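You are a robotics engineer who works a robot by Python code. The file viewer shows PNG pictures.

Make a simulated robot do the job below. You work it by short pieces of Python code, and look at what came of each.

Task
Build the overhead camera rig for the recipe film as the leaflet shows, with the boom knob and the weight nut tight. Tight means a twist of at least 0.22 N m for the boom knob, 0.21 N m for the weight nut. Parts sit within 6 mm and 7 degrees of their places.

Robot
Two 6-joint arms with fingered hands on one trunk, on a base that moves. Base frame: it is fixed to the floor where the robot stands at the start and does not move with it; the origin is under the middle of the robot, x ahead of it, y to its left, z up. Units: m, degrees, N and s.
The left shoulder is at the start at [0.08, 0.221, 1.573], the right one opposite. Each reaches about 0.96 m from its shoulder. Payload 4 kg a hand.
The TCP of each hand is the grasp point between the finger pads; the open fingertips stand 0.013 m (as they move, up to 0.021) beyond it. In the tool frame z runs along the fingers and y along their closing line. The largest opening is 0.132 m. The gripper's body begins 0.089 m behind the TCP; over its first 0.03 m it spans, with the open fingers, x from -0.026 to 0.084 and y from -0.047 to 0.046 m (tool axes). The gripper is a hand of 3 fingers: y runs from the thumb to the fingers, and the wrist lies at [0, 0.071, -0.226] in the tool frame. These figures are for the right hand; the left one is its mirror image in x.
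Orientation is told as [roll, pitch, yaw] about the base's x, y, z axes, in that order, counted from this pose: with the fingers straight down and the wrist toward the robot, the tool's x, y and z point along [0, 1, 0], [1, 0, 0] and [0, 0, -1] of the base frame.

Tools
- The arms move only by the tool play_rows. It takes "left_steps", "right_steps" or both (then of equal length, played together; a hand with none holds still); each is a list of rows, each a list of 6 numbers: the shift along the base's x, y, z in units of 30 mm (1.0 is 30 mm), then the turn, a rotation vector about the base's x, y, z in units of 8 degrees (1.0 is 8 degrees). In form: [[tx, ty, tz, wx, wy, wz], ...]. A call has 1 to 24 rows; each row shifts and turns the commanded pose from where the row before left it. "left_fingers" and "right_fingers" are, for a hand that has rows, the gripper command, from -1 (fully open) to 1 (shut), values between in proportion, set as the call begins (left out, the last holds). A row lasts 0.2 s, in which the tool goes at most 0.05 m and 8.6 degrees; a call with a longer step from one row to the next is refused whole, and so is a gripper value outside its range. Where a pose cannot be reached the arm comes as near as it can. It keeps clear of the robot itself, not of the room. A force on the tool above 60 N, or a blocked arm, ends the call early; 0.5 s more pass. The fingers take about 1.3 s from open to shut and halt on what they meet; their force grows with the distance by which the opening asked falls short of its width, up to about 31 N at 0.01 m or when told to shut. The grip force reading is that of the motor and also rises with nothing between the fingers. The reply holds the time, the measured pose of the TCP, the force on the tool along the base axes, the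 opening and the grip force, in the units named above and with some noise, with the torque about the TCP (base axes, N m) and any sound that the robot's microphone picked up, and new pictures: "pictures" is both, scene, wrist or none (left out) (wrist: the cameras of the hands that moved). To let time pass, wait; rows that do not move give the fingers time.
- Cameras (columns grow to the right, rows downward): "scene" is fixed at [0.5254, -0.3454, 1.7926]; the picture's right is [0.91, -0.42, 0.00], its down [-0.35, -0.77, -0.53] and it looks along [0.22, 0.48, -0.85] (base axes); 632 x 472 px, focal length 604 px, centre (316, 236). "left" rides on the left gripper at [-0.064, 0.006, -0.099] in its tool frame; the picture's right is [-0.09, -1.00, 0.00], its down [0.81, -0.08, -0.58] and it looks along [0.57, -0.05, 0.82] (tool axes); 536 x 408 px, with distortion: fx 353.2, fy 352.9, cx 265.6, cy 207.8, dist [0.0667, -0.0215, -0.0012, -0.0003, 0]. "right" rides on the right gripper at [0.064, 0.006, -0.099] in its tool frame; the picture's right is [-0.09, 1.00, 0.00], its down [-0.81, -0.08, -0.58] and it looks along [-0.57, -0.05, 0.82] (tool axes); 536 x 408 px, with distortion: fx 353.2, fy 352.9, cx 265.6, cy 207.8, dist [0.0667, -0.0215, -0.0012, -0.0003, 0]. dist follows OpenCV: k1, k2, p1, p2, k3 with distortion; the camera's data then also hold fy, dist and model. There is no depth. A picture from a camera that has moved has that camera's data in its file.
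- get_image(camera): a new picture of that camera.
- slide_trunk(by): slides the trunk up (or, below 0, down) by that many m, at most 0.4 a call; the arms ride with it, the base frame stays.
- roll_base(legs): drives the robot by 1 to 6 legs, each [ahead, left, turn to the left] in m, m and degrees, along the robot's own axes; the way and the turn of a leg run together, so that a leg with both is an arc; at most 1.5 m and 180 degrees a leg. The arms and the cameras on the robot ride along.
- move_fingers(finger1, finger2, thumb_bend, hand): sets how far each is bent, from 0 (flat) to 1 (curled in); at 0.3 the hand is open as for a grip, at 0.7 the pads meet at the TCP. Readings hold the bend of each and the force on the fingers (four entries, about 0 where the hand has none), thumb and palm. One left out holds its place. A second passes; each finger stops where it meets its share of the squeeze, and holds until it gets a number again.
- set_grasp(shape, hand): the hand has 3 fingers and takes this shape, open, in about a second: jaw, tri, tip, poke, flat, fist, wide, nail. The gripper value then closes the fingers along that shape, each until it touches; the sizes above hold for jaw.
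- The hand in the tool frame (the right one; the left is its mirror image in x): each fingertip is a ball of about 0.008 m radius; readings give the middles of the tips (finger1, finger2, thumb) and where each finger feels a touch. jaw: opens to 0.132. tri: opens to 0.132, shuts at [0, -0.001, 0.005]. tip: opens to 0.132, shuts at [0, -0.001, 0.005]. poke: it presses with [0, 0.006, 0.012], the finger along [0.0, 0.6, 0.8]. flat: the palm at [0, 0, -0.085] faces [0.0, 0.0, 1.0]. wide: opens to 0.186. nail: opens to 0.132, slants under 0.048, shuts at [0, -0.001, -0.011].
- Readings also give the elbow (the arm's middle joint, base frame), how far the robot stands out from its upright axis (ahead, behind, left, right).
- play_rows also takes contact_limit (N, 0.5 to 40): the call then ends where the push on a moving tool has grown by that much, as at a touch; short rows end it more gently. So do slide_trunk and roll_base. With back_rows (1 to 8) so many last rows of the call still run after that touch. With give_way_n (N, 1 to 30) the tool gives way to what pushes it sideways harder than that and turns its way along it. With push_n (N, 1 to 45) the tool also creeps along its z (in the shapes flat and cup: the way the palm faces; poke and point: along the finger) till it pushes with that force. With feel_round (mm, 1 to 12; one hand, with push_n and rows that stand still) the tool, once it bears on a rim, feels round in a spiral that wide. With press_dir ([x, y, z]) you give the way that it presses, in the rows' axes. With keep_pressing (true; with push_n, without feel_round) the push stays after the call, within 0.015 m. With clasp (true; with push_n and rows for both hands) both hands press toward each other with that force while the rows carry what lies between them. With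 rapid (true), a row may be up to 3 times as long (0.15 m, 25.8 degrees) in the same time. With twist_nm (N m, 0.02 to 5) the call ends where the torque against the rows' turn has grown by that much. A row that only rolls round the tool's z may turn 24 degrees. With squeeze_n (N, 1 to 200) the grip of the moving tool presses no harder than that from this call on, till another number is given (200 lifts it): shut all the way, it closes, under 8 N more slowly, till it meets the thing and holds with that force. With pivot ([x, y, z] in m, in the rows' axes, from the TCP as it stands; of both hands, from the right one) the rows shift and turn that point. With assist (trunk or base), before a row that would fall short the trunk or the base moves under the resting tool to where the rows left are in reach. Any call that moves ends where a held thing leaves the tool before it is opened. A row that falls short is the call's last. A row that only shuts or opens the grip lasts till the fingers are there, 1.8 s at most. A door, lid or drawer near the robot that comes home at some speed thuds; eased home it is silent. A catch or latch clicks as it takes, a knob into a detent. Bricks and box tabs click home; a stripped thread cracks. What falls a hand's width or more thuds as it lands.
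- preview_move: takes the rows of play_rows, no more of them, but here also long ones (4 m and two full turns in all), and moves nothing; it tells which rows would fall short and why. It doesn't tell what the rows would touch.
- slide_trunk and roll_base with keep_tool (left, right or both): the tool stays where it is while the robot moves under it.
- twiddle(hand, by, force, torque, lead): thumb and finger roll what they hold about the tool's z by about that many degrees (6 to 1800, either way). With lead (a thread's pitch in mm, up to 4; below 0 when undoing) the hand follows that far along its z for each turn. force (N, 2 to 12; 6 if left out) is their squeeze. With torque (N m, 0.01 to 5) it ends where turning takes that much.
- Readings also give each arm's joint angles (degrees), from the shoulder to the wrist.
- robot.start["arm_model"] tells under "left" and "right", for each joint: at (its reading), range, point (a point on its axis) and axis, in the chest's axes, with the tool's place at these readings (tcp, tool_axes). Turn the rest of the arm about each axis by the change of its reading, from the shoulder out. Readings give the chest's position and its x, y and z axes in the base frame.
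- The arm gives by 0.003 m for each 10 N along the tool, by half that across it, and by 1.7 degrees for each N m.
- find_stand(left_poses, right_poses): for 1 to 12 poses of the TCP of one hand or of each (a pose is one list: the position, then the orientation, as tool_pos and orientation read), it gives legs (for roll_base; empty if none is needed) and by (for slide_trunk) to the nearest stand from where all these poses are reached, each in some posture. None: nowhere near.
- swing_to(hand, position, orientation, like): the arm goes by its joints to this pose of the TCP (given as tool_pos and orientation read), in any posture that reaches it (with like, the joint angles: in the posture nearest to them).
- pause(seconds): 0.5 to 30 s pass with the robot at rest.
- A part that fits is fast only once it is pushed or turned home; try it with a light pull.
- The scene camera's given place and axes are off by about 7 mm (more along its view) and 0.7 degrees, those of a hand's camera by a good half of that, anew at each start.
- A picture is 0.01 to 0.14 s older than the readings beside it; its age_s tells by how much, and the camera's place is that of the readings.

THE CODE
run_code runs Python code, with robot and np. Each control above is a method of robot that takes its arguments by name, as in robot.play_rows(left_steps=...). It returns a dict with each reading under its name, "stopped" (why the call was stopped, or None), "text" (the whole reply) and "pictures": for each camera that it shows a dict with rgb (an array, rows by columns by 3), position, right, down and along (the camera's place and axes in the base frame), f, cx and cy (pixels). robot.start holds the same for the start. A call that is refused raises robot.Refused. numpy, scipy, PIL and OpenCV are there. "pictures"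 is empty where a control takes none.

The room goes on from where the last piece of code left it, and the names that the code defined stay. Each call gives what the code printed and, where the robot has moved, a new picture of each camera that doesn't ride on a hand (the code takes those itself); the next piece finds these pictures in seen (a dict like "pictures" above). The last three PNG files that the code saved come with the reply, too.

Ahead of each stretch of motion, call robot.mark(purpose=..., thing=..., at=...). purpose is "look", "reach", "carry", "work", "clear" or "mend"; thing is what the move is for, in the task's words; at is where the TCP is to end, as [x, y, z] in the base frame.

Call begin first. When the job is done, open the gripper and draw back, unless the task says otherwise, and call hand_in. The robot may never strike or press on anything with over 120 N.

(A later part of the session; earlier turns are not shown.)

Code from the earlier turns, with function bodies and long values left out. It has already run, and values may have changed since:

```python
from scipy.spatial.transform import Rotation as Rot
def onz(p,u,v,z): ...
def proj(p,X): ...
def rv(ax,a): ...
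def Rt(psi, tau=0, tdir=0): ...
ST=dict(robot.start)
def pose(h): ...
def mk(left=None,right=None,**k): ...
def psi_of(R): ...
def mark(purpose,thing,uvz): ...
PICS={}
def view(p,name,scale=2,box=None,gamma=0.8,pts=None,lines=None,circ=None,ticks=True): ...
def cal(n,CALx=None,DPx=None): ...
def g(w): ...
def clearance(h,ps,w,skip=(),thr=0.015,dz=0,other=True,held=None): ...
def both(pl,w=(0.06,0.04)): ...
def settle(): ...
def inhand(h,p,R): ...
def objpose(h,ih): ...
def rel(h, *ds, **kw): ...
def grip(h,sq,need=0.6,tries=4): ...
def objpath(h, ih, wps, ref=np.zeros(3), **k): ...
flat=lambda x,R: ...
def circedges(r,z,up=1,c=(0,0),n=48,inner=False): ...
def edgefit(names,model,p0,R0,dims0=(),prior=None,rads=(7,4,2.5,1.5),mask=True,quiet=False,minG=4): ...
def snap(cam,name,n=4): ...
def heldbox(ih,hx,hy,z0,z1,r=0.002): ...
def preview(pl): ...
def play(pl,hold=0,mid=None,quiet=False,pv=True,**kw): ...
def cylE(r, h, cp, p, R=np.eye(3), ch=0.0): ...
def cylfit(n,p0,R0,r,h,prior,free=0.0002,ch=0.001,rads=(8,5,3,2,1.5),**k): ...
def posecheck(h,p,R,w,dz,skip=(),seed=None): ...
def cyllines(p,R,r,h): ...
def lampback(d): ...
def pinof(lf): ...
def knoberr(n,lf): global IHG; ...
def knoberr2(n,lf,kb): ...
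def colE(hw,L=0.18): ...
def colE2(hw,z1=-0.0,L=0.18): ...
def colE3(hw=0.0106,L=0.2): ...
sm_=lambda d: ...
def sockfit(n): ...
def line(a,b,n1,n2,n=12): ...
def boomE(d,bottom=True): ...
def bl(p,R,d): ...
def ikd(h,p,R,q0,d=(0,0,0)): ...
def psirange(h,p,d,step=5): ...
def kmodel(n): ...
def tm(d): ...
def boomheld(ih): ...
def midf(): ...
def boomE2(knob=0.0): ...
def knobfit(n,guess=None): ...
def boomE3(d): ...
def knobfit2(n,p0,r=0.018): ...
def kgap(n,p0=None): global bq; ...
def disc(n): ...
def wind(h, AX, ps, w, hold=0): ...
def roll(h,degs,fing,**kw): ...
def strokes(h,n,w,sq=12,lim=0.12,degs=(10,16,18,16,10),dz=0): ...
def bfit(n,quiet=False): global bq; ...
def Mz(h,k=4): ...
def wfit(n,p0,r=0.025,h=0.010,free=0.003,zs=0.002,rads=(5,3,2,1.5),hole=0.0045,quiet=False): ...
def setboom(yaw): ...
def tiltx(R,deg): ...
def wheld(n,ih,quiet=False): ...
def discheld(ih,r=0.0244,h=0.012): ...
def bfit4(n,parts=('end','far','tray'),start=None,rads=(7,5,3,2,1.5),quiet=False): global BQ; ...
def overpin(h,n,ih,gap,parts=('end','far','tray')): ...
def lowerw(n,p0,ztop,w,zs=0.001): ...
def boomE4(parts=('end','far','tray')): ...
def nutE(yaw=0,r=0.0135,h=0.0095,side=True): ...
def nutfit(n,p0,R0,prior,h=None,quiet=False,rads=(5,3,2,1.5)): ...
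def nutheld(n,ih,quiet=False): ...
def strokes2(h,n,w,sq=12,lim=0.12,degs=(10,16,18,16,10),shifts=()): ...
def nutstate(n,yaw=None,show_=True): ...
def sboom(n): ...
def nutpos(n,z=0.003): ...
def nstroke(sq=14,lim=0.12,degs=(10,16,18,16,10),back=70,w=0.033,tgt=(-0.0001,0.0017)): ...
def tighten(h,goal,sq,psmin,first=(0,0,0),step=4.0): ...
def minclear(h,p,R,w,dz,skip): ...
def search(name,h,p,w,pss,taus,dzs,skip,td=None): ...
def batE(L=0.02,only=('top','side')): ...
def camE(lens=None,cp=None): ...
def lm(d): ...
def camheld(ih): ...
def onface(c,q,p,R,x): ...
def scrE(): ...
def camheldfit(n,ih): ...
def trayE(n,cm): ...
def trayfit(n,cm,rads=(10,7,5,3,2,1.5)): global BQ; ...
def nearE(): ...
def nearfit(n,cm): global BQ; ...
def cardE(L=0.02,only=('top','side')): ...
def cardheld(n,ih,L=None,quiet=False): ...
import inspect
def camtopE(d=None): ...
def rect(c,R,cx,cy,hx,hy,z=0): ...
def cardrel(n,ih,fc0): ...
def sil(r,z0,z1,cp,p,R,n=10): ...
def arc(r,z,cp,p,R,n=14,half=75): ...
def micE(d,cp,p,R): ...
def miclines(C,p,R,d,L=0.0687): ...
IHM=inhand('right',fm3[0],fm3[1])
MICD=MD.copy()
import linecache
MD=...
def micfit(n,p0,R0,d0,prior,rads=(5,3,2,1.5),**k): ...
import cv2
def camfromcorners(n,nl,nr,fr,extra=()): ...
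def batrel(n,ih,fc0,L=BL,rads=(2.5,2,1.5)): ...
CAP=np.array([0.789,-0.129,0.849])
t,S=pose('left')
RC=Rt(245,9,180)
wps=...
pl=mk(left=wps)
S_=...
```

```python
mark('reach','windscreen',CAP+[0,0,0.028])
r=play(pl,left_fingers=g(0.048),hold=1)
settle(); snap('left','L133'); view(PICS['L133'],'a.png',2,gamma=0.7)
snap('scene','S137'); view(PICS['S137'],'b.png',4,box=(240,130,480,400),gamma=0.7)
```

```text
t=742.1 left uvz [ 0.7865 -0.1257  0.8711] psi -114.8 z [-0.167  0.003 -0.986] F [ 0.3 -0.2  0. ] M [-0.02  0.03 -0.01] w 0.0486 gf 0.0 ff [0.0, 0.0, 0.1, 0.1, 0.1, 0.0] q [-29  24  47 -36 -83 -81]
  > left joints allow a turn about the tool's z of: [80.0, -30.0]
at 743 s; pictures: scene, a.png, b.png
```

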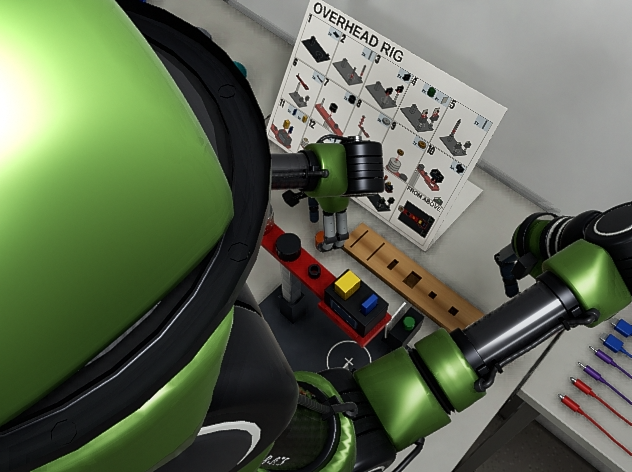

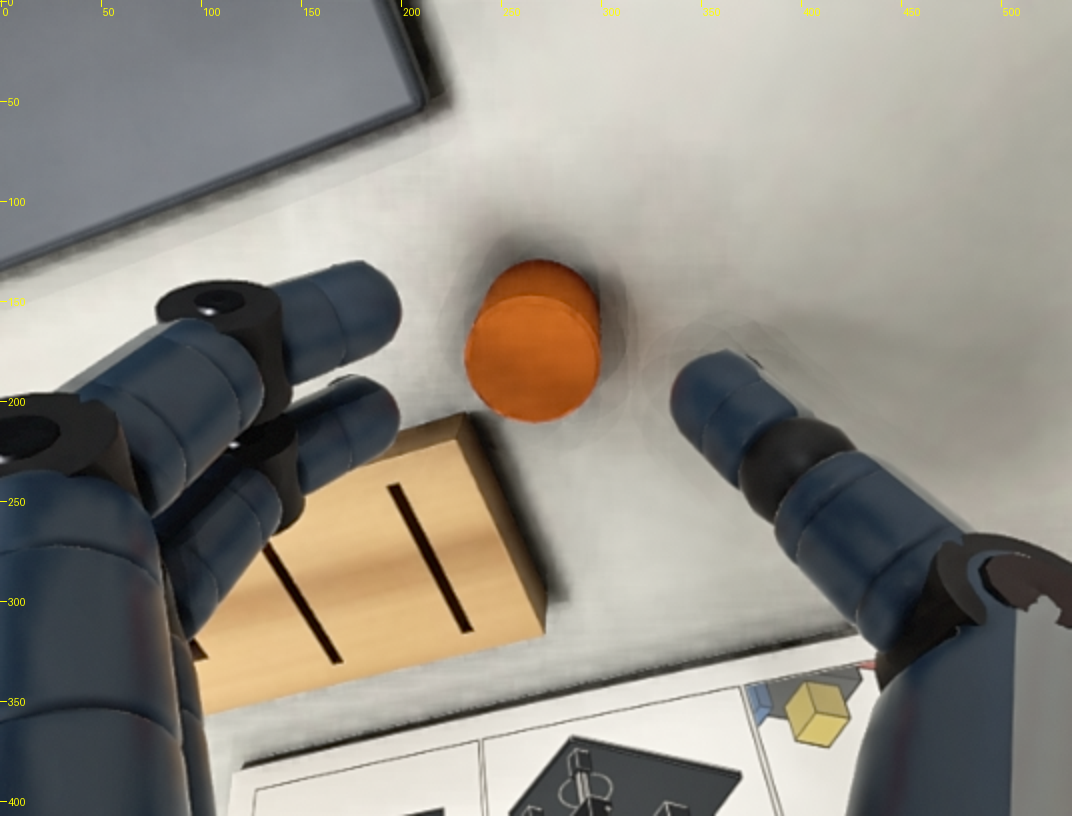

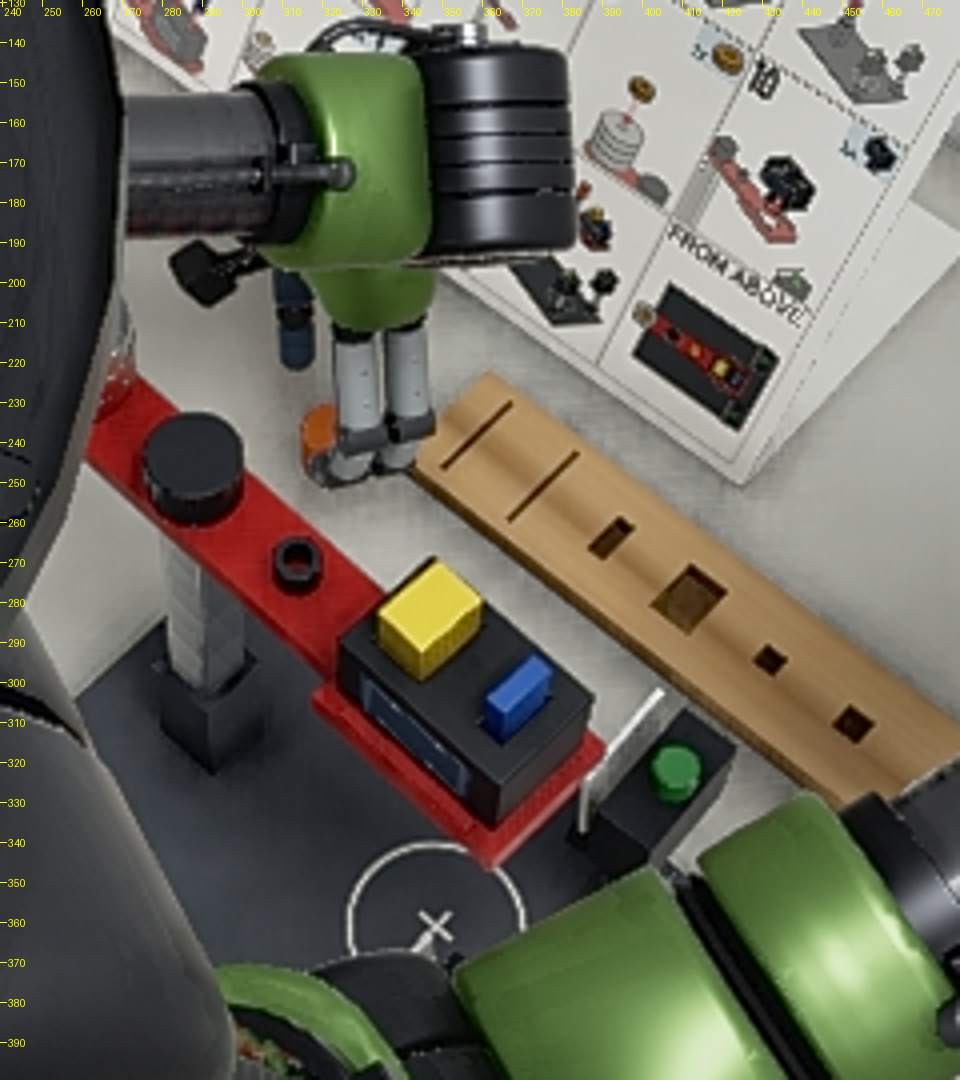

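```python
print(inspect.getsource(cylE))
C=cal('L133')
for z in (0.845,0.849,0.853): print(z,onz(C,266.3,179.3,z),34*np.dot(onz(C,266.3,179.3,z)-C['position'],C['along'])/353)
p0=onz(C,266.3,179,0.85)
fcap=cylfit('L133',p0,np.eye(3),0.0135,0.028,lambda x,R:flat(x,R)+[(x[2]-x[7]-0.8215)/0.0005],free=0.003,mask=False)
view(PICS['L133'],'a.png',8,box=(215,110,325,225),gamma=0.7,lines=[proj(C,l) for l in cyllines(fcap[0],fcap[1],*fcap[2])])
# cross-check with the first scene picture
S_=cal('S135'); view(PICS['S135'],'b.png',12,box=(300,215,350,265),gamma=0.7,lines=[proj(S_,l) for l in cyllines(fcap[0],fcap[1],*fcap[2])])
```

```text
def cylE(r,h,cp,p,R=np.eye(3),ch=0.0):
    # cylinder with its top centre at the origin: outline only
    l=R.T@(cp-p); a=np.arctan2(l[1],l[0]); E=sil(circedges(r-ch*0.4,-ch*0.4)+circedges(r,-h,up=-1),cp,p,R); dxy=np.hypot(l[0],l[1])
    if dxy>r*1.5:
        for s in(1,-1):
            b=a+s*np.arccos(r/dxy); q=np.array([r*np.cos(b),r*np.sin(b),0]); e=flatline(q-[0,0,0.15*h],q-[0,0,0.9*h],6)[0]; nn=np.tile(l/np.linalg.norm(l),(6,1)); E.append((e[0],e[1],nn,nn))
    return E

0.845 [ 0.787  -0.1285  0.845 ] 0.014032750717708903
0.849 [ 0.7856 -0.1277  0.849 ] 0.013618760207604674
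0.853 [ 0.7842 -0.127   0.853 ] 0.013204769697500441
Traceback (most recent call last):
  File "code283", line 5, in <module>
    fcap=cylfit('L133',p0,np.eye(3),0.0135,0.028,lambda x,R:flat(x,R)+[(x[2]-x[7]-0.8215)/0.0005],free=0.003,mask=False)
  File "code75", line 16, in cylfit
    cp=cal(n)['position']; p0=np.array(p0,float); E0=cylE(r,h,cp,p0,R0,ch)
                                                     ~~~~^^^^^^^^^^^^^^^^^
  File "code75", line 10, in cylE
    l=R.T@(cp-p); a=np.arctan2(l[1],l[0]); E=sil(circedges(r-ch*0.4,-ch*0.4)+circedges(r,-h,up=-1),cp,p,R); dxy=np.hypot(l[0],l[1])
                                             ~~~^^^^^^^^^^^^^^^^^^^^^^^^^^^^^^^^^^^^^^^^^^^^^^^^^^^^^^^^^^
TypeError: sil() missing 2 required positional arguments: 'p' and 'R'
at 743 s; pictures: none, as the robot has not moved
```

```python
import ast
mysil=sil
defs={}
for i in range(1,262):
    src=''.join(linecache.getlines('code%d'%i))
    if not src: continue
    try: tr=ast.parse(src)
    except: continue
    for nd in tr.body:
        if isinstance(nd,ast.FunctionDef): defs[nd.name]=(i,ast.get_source_segment(src,nd))
for nm,(i,s) in defs.items():
    f=globals().get(nm)
    if not callable(f) or not hasattr(f,'__code__') or f.__code__.co_filename!='code%d'%i: print(nm,i,getattr(getattr(f,'__code__',None),'co_filename',type(f)))
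```

```text
T 6 <class 'list'>
pre 10 <class 'numpy.ndarray'>
ob 16 <class 'tuple'>
mid 24 <class 'tuple'>
sil 60 code263
qs 161 <class 'list'>
at 743 s; pictures: none, as the robot has not moved
```

```python
exec(defs['sil'][1]); sil_old=sil
def micsil(r,z0,z1,cp,p,R,n=10):
    c=R.T@(cp-p); d=np.hypot(c[0],c[1]); a0=np.arctan2(c[1],c[0]); da=np.arccos(min(r/d,1)); E=[]
    for s in (1,-1):
        a=a0+s*da; nn=np.array([np.cos(a),np.sin(a),0]); tw=np.array([np.cos(a0),np.sin(a0),0])
        E.append(line(nn*r+[0,0,z0],nn*r+[0,0,z1],tw,tw,n))
    return E
def micE(d,cp,p,R):
    rt,rg,rb,h1,h2=d[:5]
    return circedges(rt,0,n=24)+micsil(rg,-0.005,-h1+0.002,cp,p,R,6)+arc(rg,-h1,cp,p,R)+micsil(rb,-h1-0.001,-h2+0.002,cp,p,R,8)+arc(rb,-h2,cp,p,R)
def capE(d,cp,p,R,bottom=True):
    r_,h=d[:2]; return circedges(r_-0.0003,-0.0003,n=40)+micsil(r_,-0.004,-h+0.002,cp,p,R,6)+(arc(r_,-h,cp,p,R,n=20) if bottom else [])
cp=C['position']
fcap=edgefit(['L133'],lambda d:capE(d,cp,p0,np.eye(3)),p0,np.eye(3),[0.0135,0.028],prior=lambda x,R:flat(x,R)+[(x[2]-x[7]-0.8215)/0.0005,x[5]/0.001],rads=(6,4,2.5,1.5),mask=False)
view(PICS['L133'],'a.png',8,box=(215,110,325,225),gamma=0.7,lines=[proj(C,l) for l in cyllines(fcap[0],fcap[1],*fcap[2])])
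S_=cal('S135'); view(PICS['S135'],'b.png',12,box=(300,215,350,265),gamma=0.7,lines=[proj(S_,l) for l in cyllines(fcap[0],fcap[1],*fcap[2])])
```

```text
['L133'] pos [ 0.7861 -0.1282  0.8487] moved [ 1.  -0.7 -1.3] yaw 0.0 tilt [-0.  -0.1] dims [0.0139 0.0272] n [72] rms 0.24 sd [0.2 0.1 0.6] [0.1 0.1 0.1]
at 743 s; pictures: a.png, b.png
```

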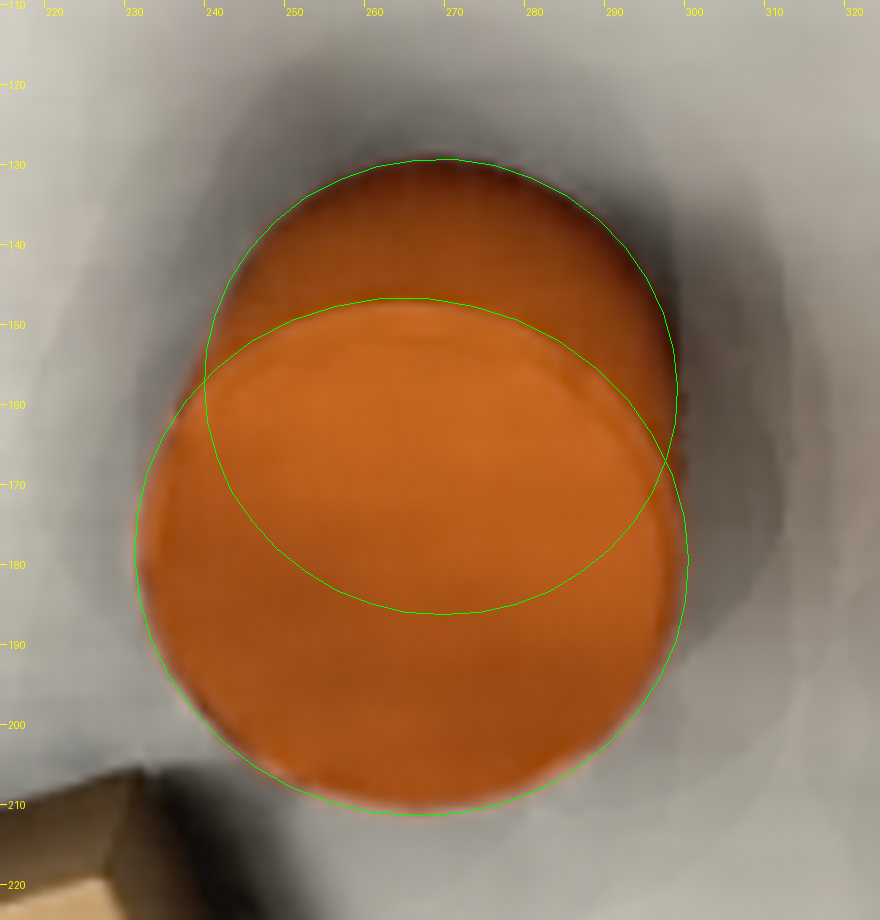

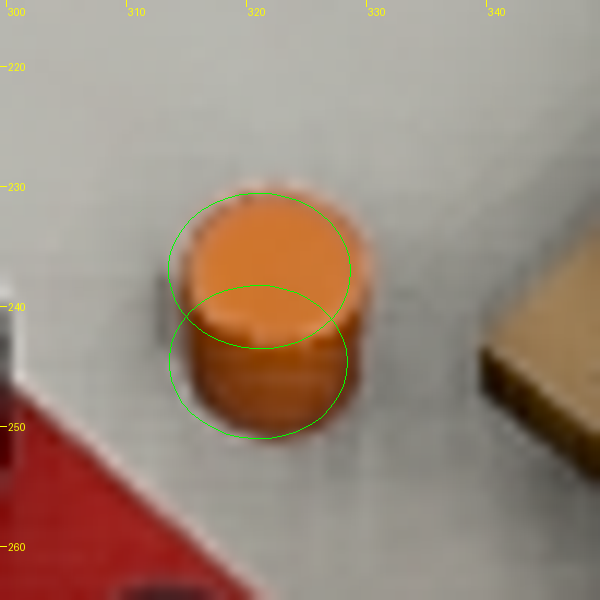

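```python
CAPD=fcap[2].copy()
t,S=PICS['L133']['tcp']; want=fcap[0]-[0,0,0.0085]-S@np.array([0,0.0018,0.0045]); d=want-t; print(d)
print(posecheck('left',want,S,0.044,0,('cap',)))
mark('reach','windscreen',want)
d[2]+=0.001
rel('left',(d[0]*0.6,d[1]*0.6,d[2]*0.4),(d[0]*0.4,d[1]*0.4,d[2]*0.35),(0,0,d[2]*0.2),(0,0,d[2]*0.05),left_fingers=g(0.042))
settle(); snap('left','L134')
def capfit(n,p0,R0,prior,rads=(6,4,2.5,1.5),bottom=True,**k):
    cp=cal(n)['position']
    return edgefit([n],lambda d:capE(CAPD,cp,p0,R0,bottom),p0,R0,prior=lambda x,R:list(prior(x,R))+[x[5]/0.001],rads=rads,**k)
fc2=capfit('L134',fcap[0],np.eye(3),lambda x,R:flat(x,R),rads=(9,6,4,2.5,1.5),mask=False)
t,S=PICS['L134']['tcp']; print('axis point in tool',(S.T@(fc2[0]-[0,0,0.0085]-t)*1000).round(1),ST['left_fingertips'])
view(PICS['L134'],'a.png',5,box=(160,100,380,280),gamma=0.7,lines=[proj(cal('L134'),l) for l in cyllines(fc2[0],fc2[1],*CAPD)])
```

```text
[ 0.0014 -0.001  -0.0264]
[([-29, 29, 32, -37, -75, -76], {'table': (7, 'finger'), 'plate': (18, 'finger'), 'rack': (16, 'finger'), 'bpin': (17, 'forearm'), 'wts': (23, 'forearm')})]
t=743.7 left uvz [ 0.7902 -0.1256  0.8436] psi -114.9 z [-0.166  0.002 -0.986] F [ 0.9 -0.7  0.3] M [ 0.   -0.02 -0.01] w 0.0403 gf 0.0 ff [0.0, 0.1, 0.0, 0.1, 0.0, 0.0] q [-29  29  33 -37 -76 -76]
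  > left joints allow a turn about the tool's z of: [80.0, -10.0]
['L134'] pos [ 0.7881 -0.1266  0.8484] moved [ 2.   1.5 -0.3] yaw -0.0 tilt [-0.1 -0.1] dims [] n [72] rms 0.28 sd [0.1 0.1 0.3] [0.1 0.1 0.1]
axis point in tool [-0.9  1.5  3.9] [[-0.0123, 0.0284, 0.0054], [0.0121, 0.0285, 0.0065], [-0.0003, -0.0301, 0.0032]]
at 744 s; pictures: scene, a.png
```

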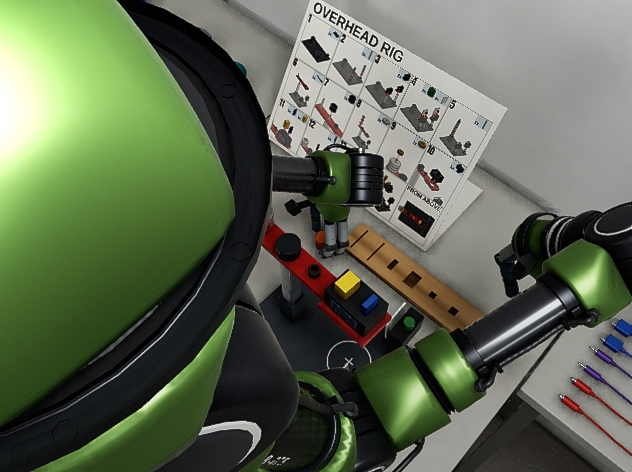

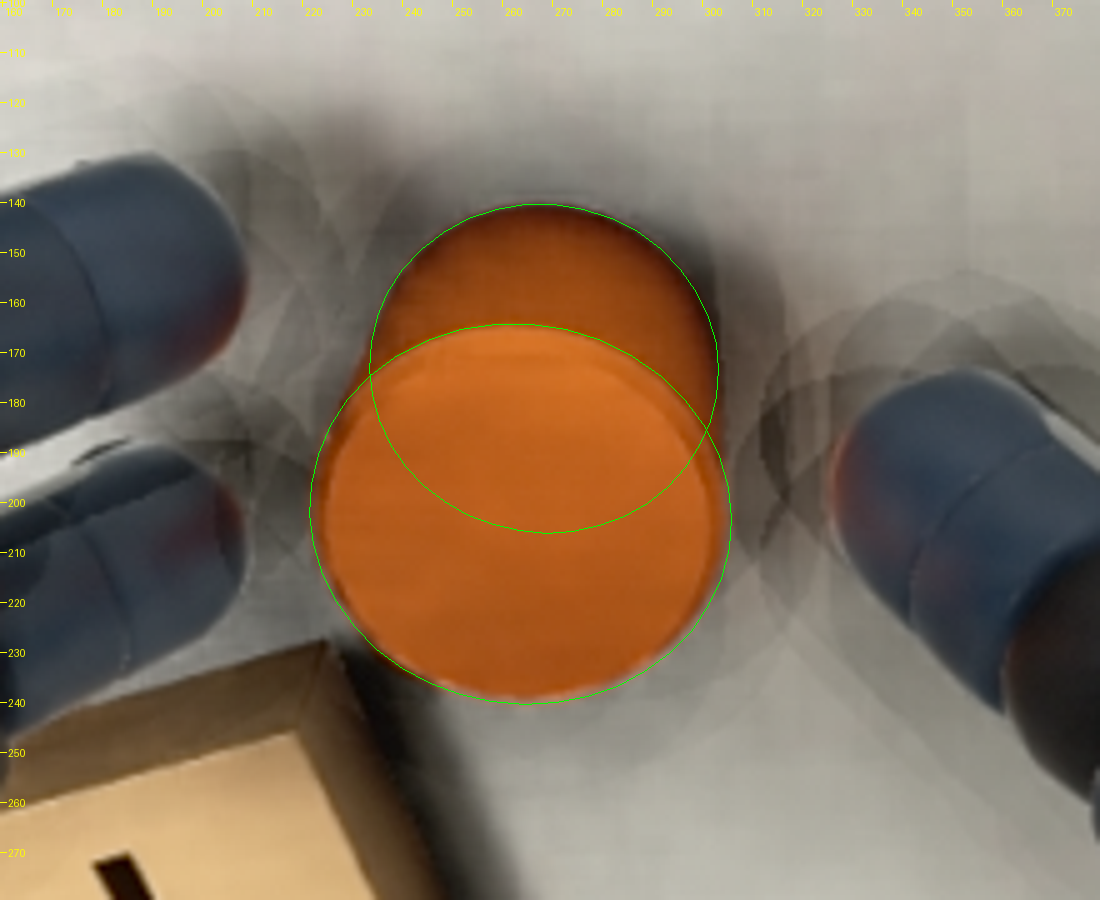

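```python
ok=grip('left',10)
snap('left','L135')
fc3=capfit('L135',fc2[0],np.eye(3),lambda x,R:[R[0,2]/0.05,R[1,2]/0.05,(x[2]-fc2[0][2])/0.001],rads=(5,3,2,1.5))
IHC=inhand('left',fc3[0],fc3[1]); print(IHC[0]*1000)
view(PICS['L135'],'a.png',5,box=(160,100,380,280),gamma=0.7,lines=[proj(cal('L135'),l) for l in cyllines(fc3[0],fc3[1],*CAPD)])
snap('right','R152',8)
t,S=PICS['R152']['tcp']
def micE2(d,cp,p,R):
    rs,L=d[:2]; return micE(MICD,cp,p,R)+micsil(rs,-MICD[4]-0.012,-L+0.003,cp,p,R,5)+arc(rs-0.0003,-L,cp,p,R,n=10,half=60)
def micheld(n,ih,d0=None,rads=(6,4,2.5,1.5),stem=True):
    t,S=PICS[n]['tcp']; p0=t+S@ih[0]; R0=S@ih[1]; cp=cal(n)['position']
    return edgefit([n],lambda d:(micE2(d if len(d) else MSD,cp,p0,R0) if stem else micE(MICD,cp,p0,R0)),p0,R0,d0 if d0 is not None else (),prior=lambda x,R:[x[5]/0.001,(x[2]-p0[2])/0.0007]+([(x[7]-0.0687)/0.001] if d0 is not None else []),rads=rads,mask=False)
fm4=micheld('R152',IHM,[0.0053,0.0687])
view(PICS['R152'],'b.png',8,box=(215,95,315,230),gamma=0.6,lines=miclines(cal('R152'),fm4[0],fm4[1],MICD,fm4[2][1]))
```

```text
t=745.7 left uvz [ 0.7901 -0.1256  0.8434] psi -114.9 z [-0.165  0.003 -0.986] F [0.3 1.2 0.2] M [ 0.01 -0.04  0.03] w 0.0188 gf 7.2 ff [2.9, 3.9, 0.0, 0.0, 7.0, 0.0] q [-29  29  33 -37 -76 -76]
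  > left joints allow a turn about the tool's z of: [80.0, -10.0]
  > left_touch: [[-0.008, 0.0135, 0.0036], [0.0078, 0.0133, 0.0043], [-0.0015, -0.0122, 0.0037]]
[[-0.0118, 0.0178, 0.0047], [0.012, 0.0174, 0.0049], [-0.0002, -0.0192, 0.0043]]
['L135'] pos [ 0.7874 -0.1268  0.8491] moved [-0.7 -0.1  0.7] yaw 0.0 tilt [-1.2  0.8] dims [] n [39] rms 0.19 sd [0.2 0.1 0.4] [0.3 0.3 0.1]
[-2.8146  2.6043 -5.1828]
['R152'] pos [ 0.7964 -0.4745  1.0751] moved [-0.3 -0.1  0.2] yaw -8.6 tilt [-1.9 -2.1] dims [0.005  0.0678] n [83] rms 0.32 sd [0.3 0.1 0.4] [0.1 0.2 0.1]
at 746 s; pictures: scene, a.png, b.png
```

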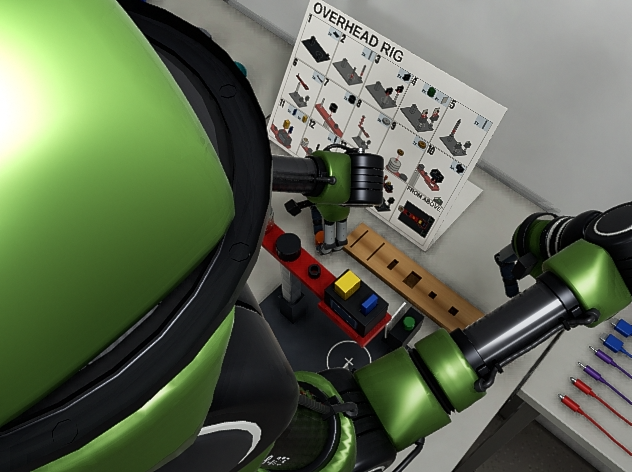

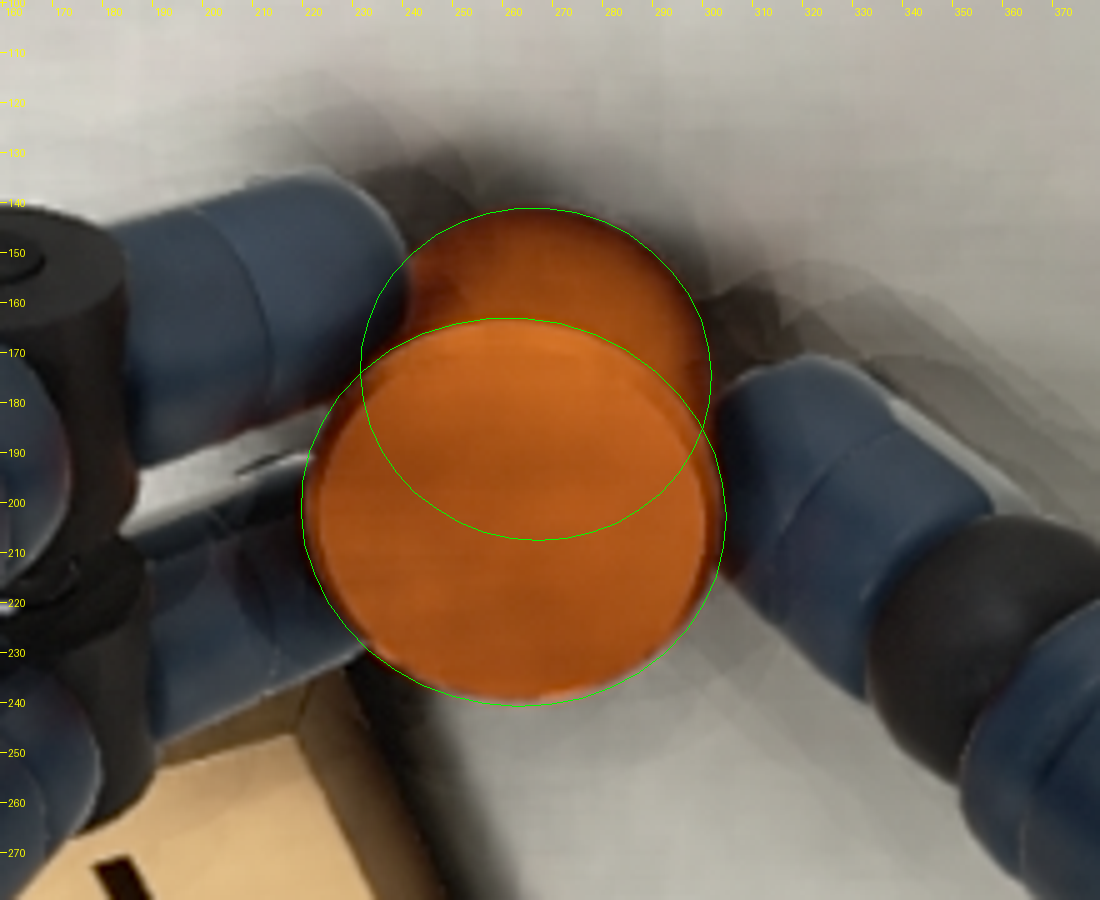

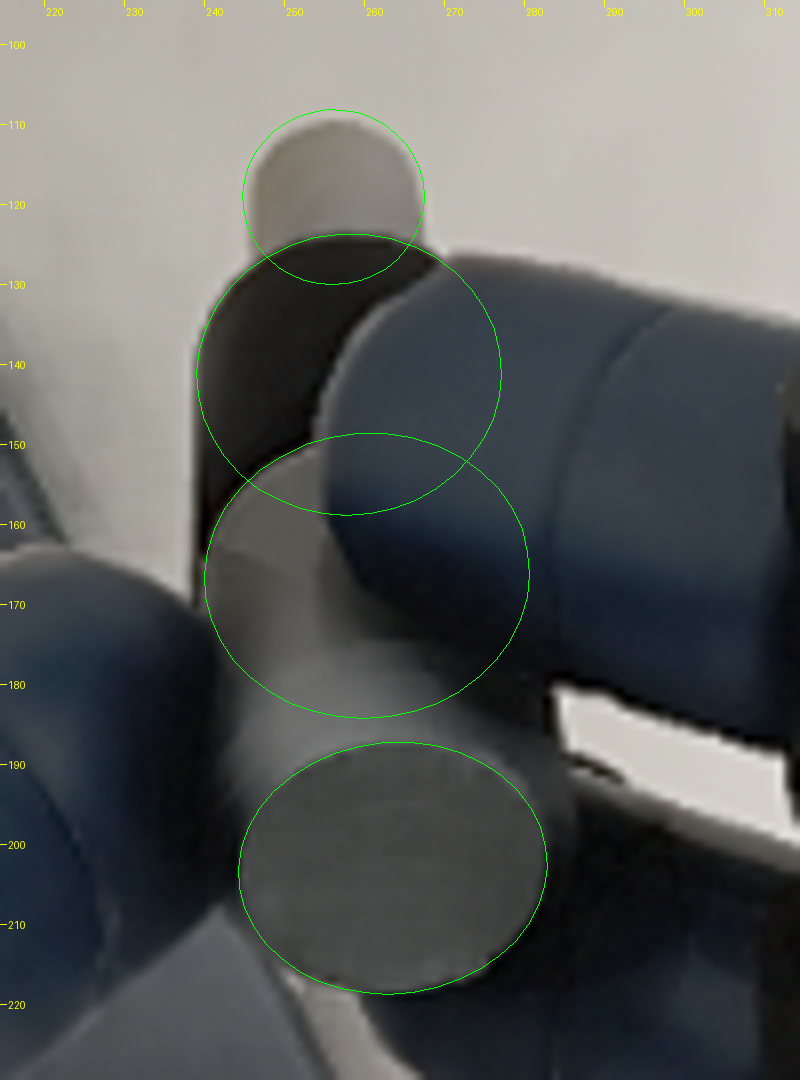

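```python
MSD=fm4[2].copy(); ML=MSD[1]
t,S=PICS['R152']['tcp']; IHM=(S.T@(fm4[0]-t),S.T@fm4[1]); HM=heldbox(IHM,0.006,0.006,-ML,0)
HC=heldbox(IHC,0.012,0.012,-CAPD[1],0)
HOLD=np.array([0.6465,-0.242,1.0565])
pm,Rm=objpose('right',IHM)
def upright(R,dyaw=0):
    z=R[:,2]; ax=np.cross(z,[0,0,1]); Ru=Rot.from_rotvec(ax/np.linalg.norm(ax)*np.arcsin(np.linalg.norm(ax))).as_matrix()@R
    return rv([0,0,1],np.radians(dyaw))@Ru
Rmu=upright(Rm,0)
tgt=HOLD+[0,0,ML+0.010]
wR=[(np.array([0.785,-0.36,1.115]),Rmu),(np.array([0.735,-0.262,1.138]),Rmu),(np.array([0.675,-0.243,1.142]),Rmu,0.025),(tgt,Rmu,0.012)]
pR=objpath('right',IHM,wR,v=0.035)['right']
pc,Rc_=objpose('left',IHC)
wL=[(pc+[0,0,0.03],None,0.02),(np.array([0.785,-0.09,0.98]),upright(Rc_,-22)),(np.array([0.725,-0.03,1.125]),upright(Rc_,-65))]
pL=objpath('left',IHC,wL,v=0.04)['left']
print(len(pR),len(pL))
n=max(len(pL),len(pR)+3); pR=[pose('right')]*(n-len(pR))+pR; pL=pL+[pL[-1]]*(n-len(pL))
pl={'left':pL,'right':pR}
clearance('left',pL,0.02,thr=0.03,held=HC,skip=('cap','mic'),other=False); clearance('right',pR,0.01,thr=0.03,held=HM,skip=('mic',),other=False)
both(pl,(0.02,0.01)); print(preview(pl)); print(pR[-1][0],psi_of(pR[-1][1]),pR[-1][1][:,2],pL[-1][0],psi_of(pL[-1][1]))
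```

```text
14 12
left 17 rows; short: [] qmin [ -28   -3   35  -37  -88 -169] qmax [-20  28 123 -19 -76 -77] | near: {'table': (4, 0, 'held'), 'plate': (27, 0, 'finger'), 'rack': (11, 0, 'finger'), 'bpin': (19, 0, 'forearm'), 'wts': (25, 0, 'forearm')}
right 17 rows; short: [] qmin [ -19   -8   99   31 -107  100] qmax [ 19  11 131  42 -99 137] | near: {'stud': (28, 16, 'held'), 'boom': (20, 16, 'held'), 'bhold': (7, 16, 'held'), 'camP': (29, 12, 'held'), 'bat': (29, 16, 'finger')}
arm-arm mm 75 at 14
True
[ 0.6489 -0.239   1.1295] -105.18381170645385 [-0.0348 -0.0338 -0.9988] [ 0.7273 -0.0318  1.1192] -179.78484725030467
at 746 s; pictures: scene
```

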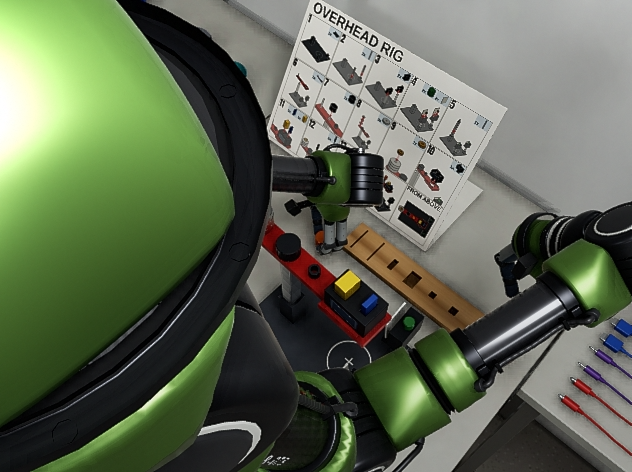

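```python
wL=[(pc+[0,0,0.03],None,0.02),(np.array([0.785,-0.09,0.98]),upright(Rc_,-20)),(np.array([0.725,-0.035,1.125]),upright(Rc_,-58))]
pL=objpath('left',IHC,wL,v=0.04)['left']; pL=pL+[pL[-1]]*(len(pR)-len(pL))
pl={'left':pL,'right':pR}
clearance('left',pL,0.02,thr=0.03,held=HC,skip=('cap','mic'),other=False); both(pl,(0.02,0.01))
mark('carry','microphone',pR[-1][0])
r=play(pl,hold=1)
settle(); snap('left','L136'); snap('right','R153')
view(PICS['L136'],'a.png',2,gamma=0.6); view(PICS['R153'],'b.png',2,gamma=0.6)
```

```text
left 17 rows; short: [] qmin [ -28   -2   35  -37  -91 -162] qmax [-22  28 122 -24 -77 -77] | near: {'table': (4, 0, 'held'), 'plate': (27, 0, 'finger'), 'rack': (11, 0, 'finger'), 'bpin': (19, 0, 'forearm'), 'wts': (25, 0, 'forearm')}
arm-arm mm 64 at 13
t=750.2 left uvz [ 0.7259 -0.0387  1.1201] psi -172.5 z [-0.082  0.164 -0.983] F [-0.2 -0.  -0.1] M [0.   0.01 0.01] w 0.0184 gf 6.7 ff [3.9, 4.2, 0.0, 0.1, 7.4, 0.0] q [ -23   -2  122  -24  -91 -161]
t=750.2 right uvz [ 0.6468 -0.2392  1.1309] psi -105.1 z [-0.033 -0.029 -0.999] F [ 0.3 -0.2 -0.8] M [-0.01 -0.02  0.  ] w 0.0049 gf 10.0 ff [7.1, 4.8, 0.1, 0.0, 9.0, 0.0] q [-19  -8 132  31 -99 137]
  > left joints allow a turn about the tool's z of: [10.0, -50.0]
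  > right joints allow a turn about the tool's z of: [30.0, -30.0]
  > left_touch: [[-0.007, 0.0131, 0.0053], [0.0079, 0.0127, 0.0041], [-0.0004, -0.0118, 0.0042]]
  > right_touch: [[0.0077, 0.0062, 0.0046], [-0.0058, 0.0053, 0.0052], [0.0004, -0.0041, 0.0036]]
at 751 s; pictures: scene, a.png, b.png
```

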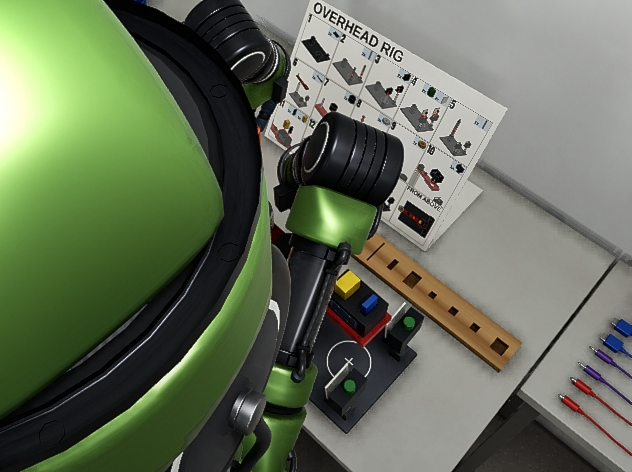

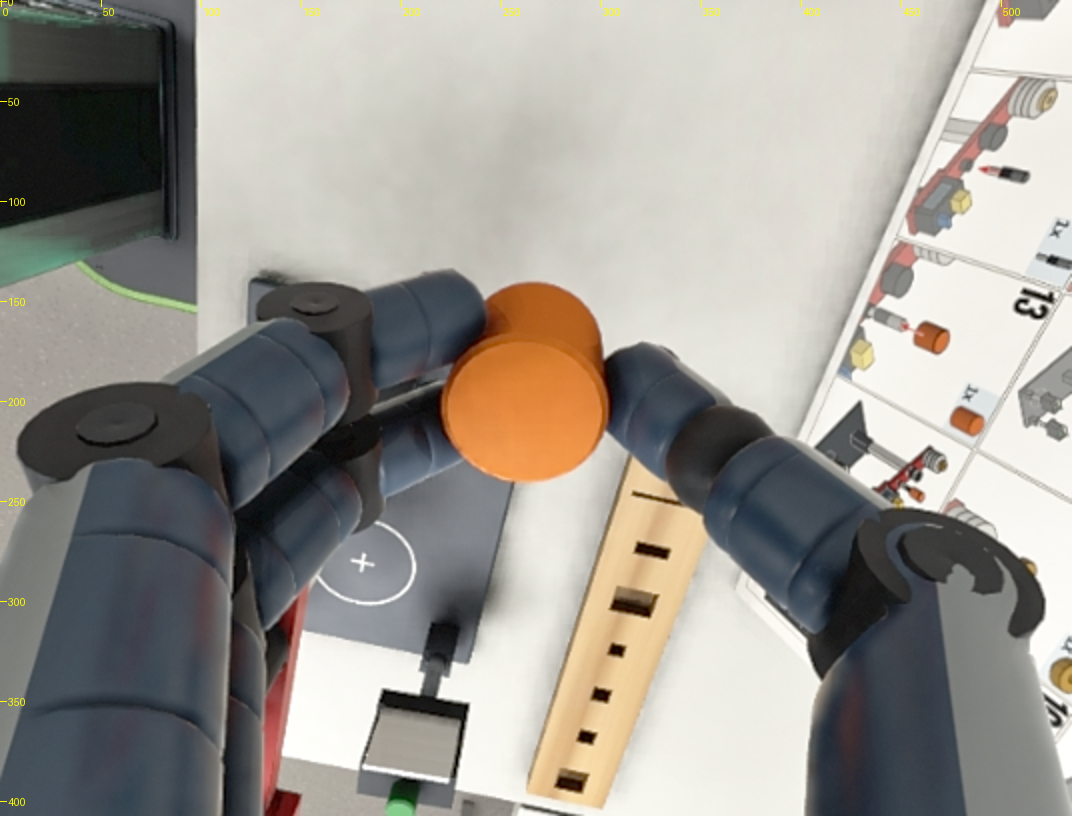

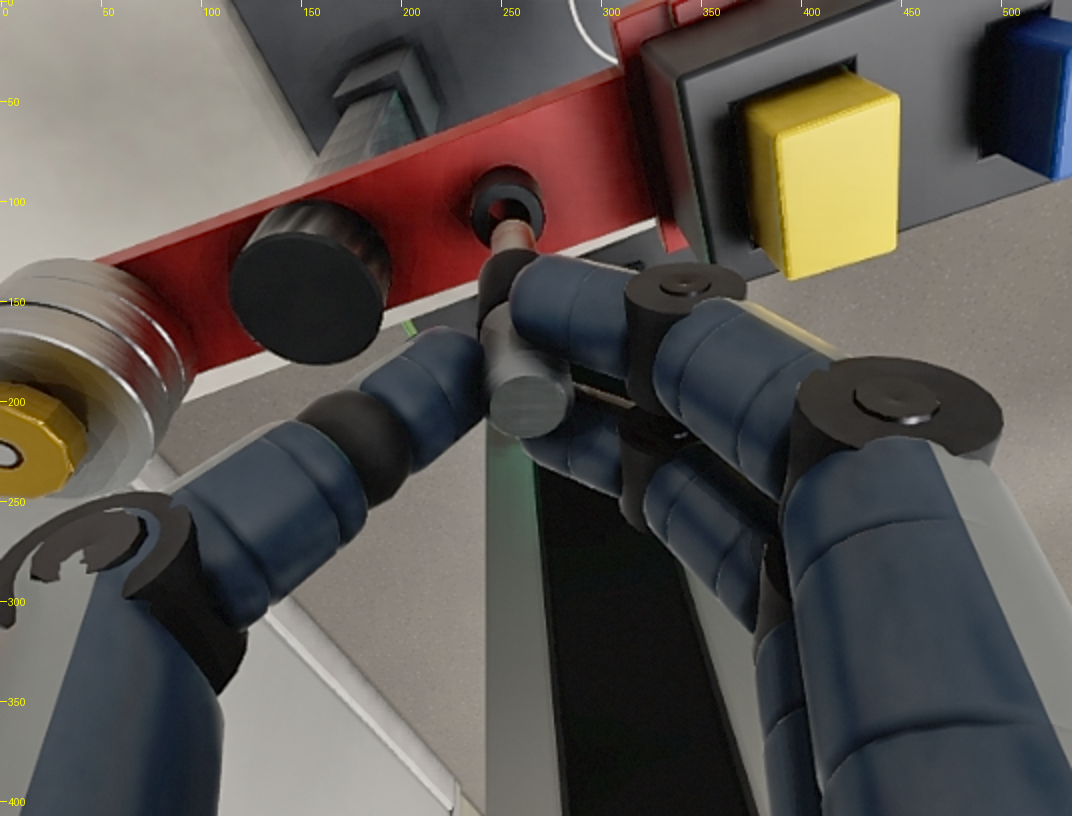

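```python
def holdrel(n,ih,h0,zprior=1.0565,box=(205,65,315,225)):
    fm=micheld(n,ih,rads=(4,2.5,1.5)); C=cal(n); cp=C['position']
    tip=fm[0]+fm[1]@[0,0,-ML]
    hull=cv2.convexHull(np.r_[proj(C,cyllines(tip,fm[1],0.0053,0)[0]),proj(C,cyllines(fm[0]+fm[1]@[0,0,-0.044],fm[1],0.0082,-0.02)[0]),proj(C,cyllines(fm[0]+fm[1]@[0,0,-0.044],fm[1],0.0082,-0.02)[1])].astype(np.float32))
    E=[]
    for e in circedges(0.0091,0,n=48)+circedges(0.0057,0,n=36,inner=True)+arc(0.0091,-0.0135,cp,h0,np.eye(3),n=16,half=60):
        q=proj(C,e[0]+h0); k=np.array([cv2.pointPolygonTest(hull,(float(a),float(b)),True)<-2.5 for a,b in q])
        if k.any(): E.append(tuple(x[k] for x in e))
    fh=edgefit([n],lambda d:E,h0,np.eye(3),prior=lambda x,R:flat(x,R)+[x[5]/0.001,(x[2]-zprior)/0.001],rads=(6,4,2.5,1.5),mask=False,minG=3)
    view(PICS[n],'a.png',8,box=box,gamma=0.5,lines=miclines(C,fm[0],fm[1],MICD,ML)[:3]+[proj(C,cyllines(tip,fm[1],0.005,0)[0])]+[proj(C,l) for l in cyllines(fh[0],np.eye(3),0.0091,0.0135)]+[proj(C,cyllines(fh[0],np.eye(3),0.0057,0)[0])])
    view(PICS[n],'b.png',8,box=box,gamma=0.5)
    print('tip - holder mm',((tip-fh[0])*1000).round(1),'mic tilt',np.degrees(fm[1][:2,2]).round(1)); return fm,fh
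C=cal('R153'); h0=onz(C,253,107.5,1.0565); print(h0)
fm5,fh=holdrel('R153',IHM,h0)
```

```text
[ 0.6464 -0.2413  1.0565]
['R153'] pos [ 0.6443 -0.2423  1.1352] moved [-0.2 -0.  -0.4] yaw -8.4 tilt [-0.3 -0.4] dims [] n [82] rms 0.34 sd [0.3 0.1 0.4] [0.1 0.2 0.1]
['R153'] pos [ 0.6451 -0.2412  1.0562] moved [-1.3  0.1 -0.3] yaw 0.0 tilt [-0.  0.] dims [] n [71] rms 0.32 sd [0.3 0.1 0.8] [0.1 0.1 0.1]
tip - holder mm [-0.4 -0.7 11.2] mic tilt [-0.3 -0.4]
at 751 s; pictures: a.png, b.png
```

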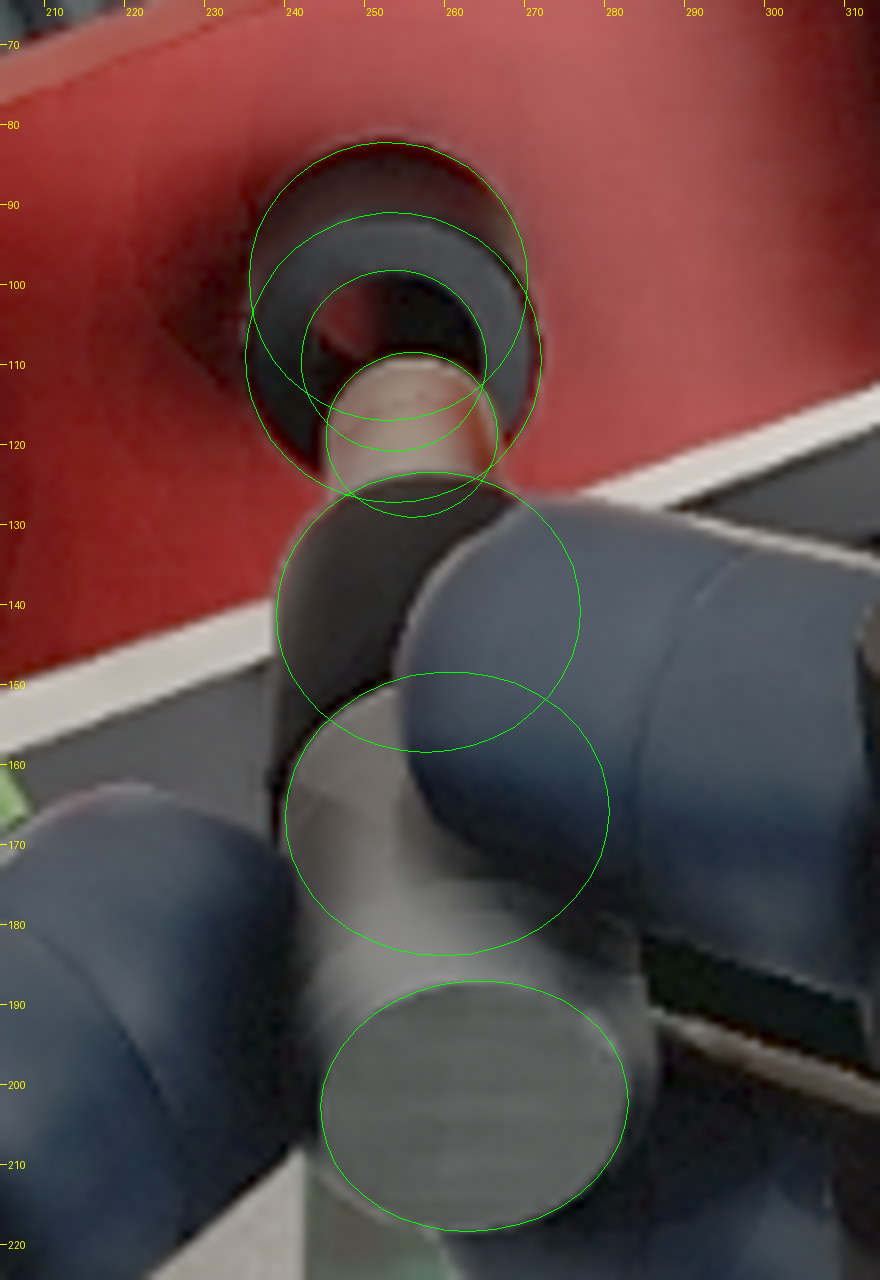

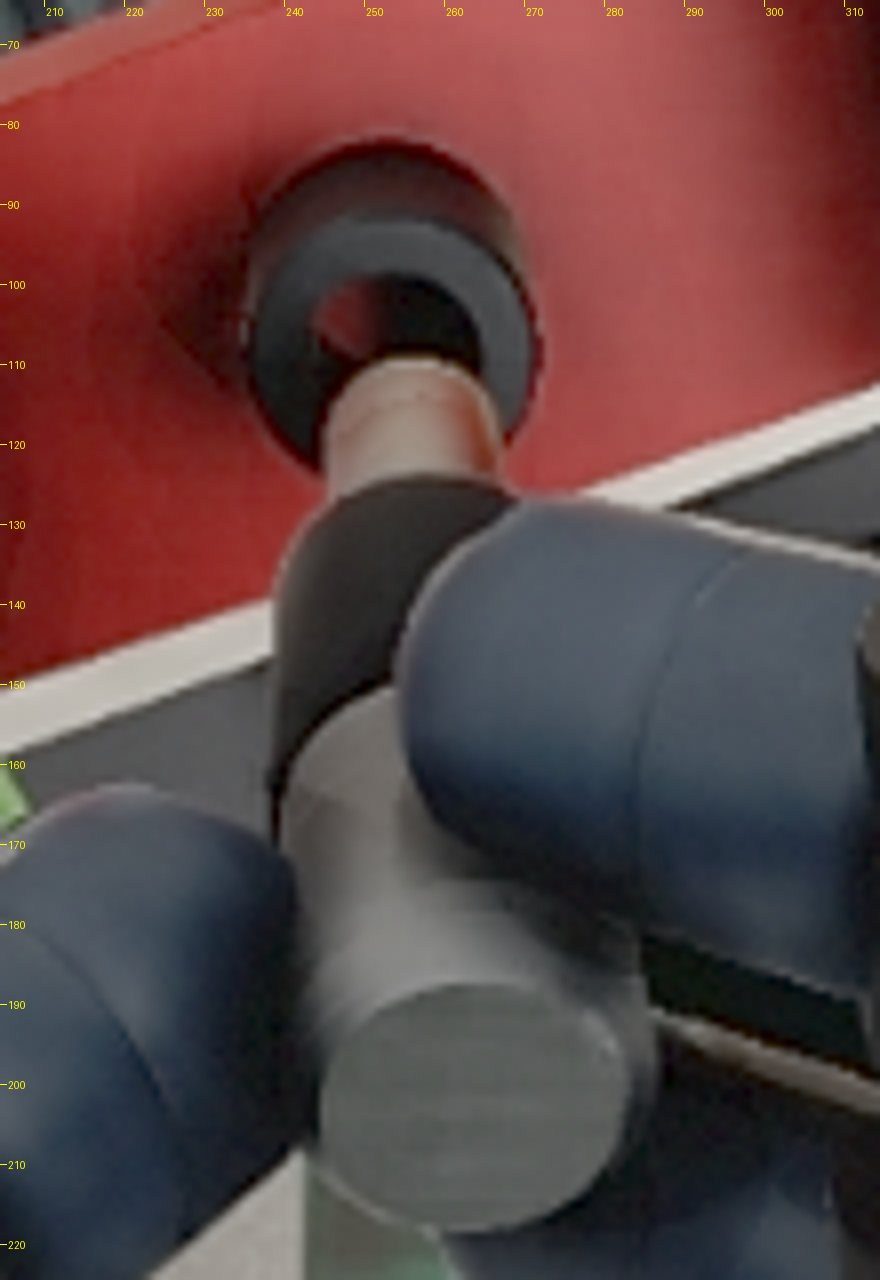

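```python
mark('carry','microphone',(0.647,-0.239,1.107))
rel('right',(0.0003,0.0004,-0.003),(0.0002,0.0002,-0.0025),(0,0,-0.0015))
settle(); snap('right','R154')
fm5,fh=holdrel('R154',IHM,fh[0])
```

```text
t=751.7 right uvz [ 0.6481 -0.2367  1.1232] psi -105.2 z [-0.033 -0.031 -0.999] F [0.2 0.6 0.4] M [ 0.02  0.01 -0.03] w 0.0049 gf 10.5 ff [7.2, 4.8, 0.0, 0.0, 9.0, 0.0] q [-19  -9 131  31 -98 136]
  > right joints allow a turn about the tool's z of: [30.0, -30.0]
  > right_touch: [[0.0071, 0.0062, 0.005], [-0.0064, 0.0045, 0.0052], [-0.0005, -0.0037, 0.0043]]
['R154'] pos [ 0.6455 -0.2399  1.1277] moved [-0.1  0.  -0.2] yaw -8.5 tilt [-0.3 -0.2] dims [] n [82] rms 0.36 sd [0.3 0.1 0.4] [0.1 0.2 0.1]
['R154'] pos [ 0.646  -0.2403  1.0564] moved [0.9 0.9 0.2] yaw 0.0 tilt [-0.  0.] dims [] n [60] rms 0.27 sd [0.3 0.1 0.8] [0.1 0.1 0.1]
tip - holder mm [-0.1  0.6  3.5] mic tilt [-0.3 -0.2]
at 752 s; pictures: scene, a.png, b.png
```

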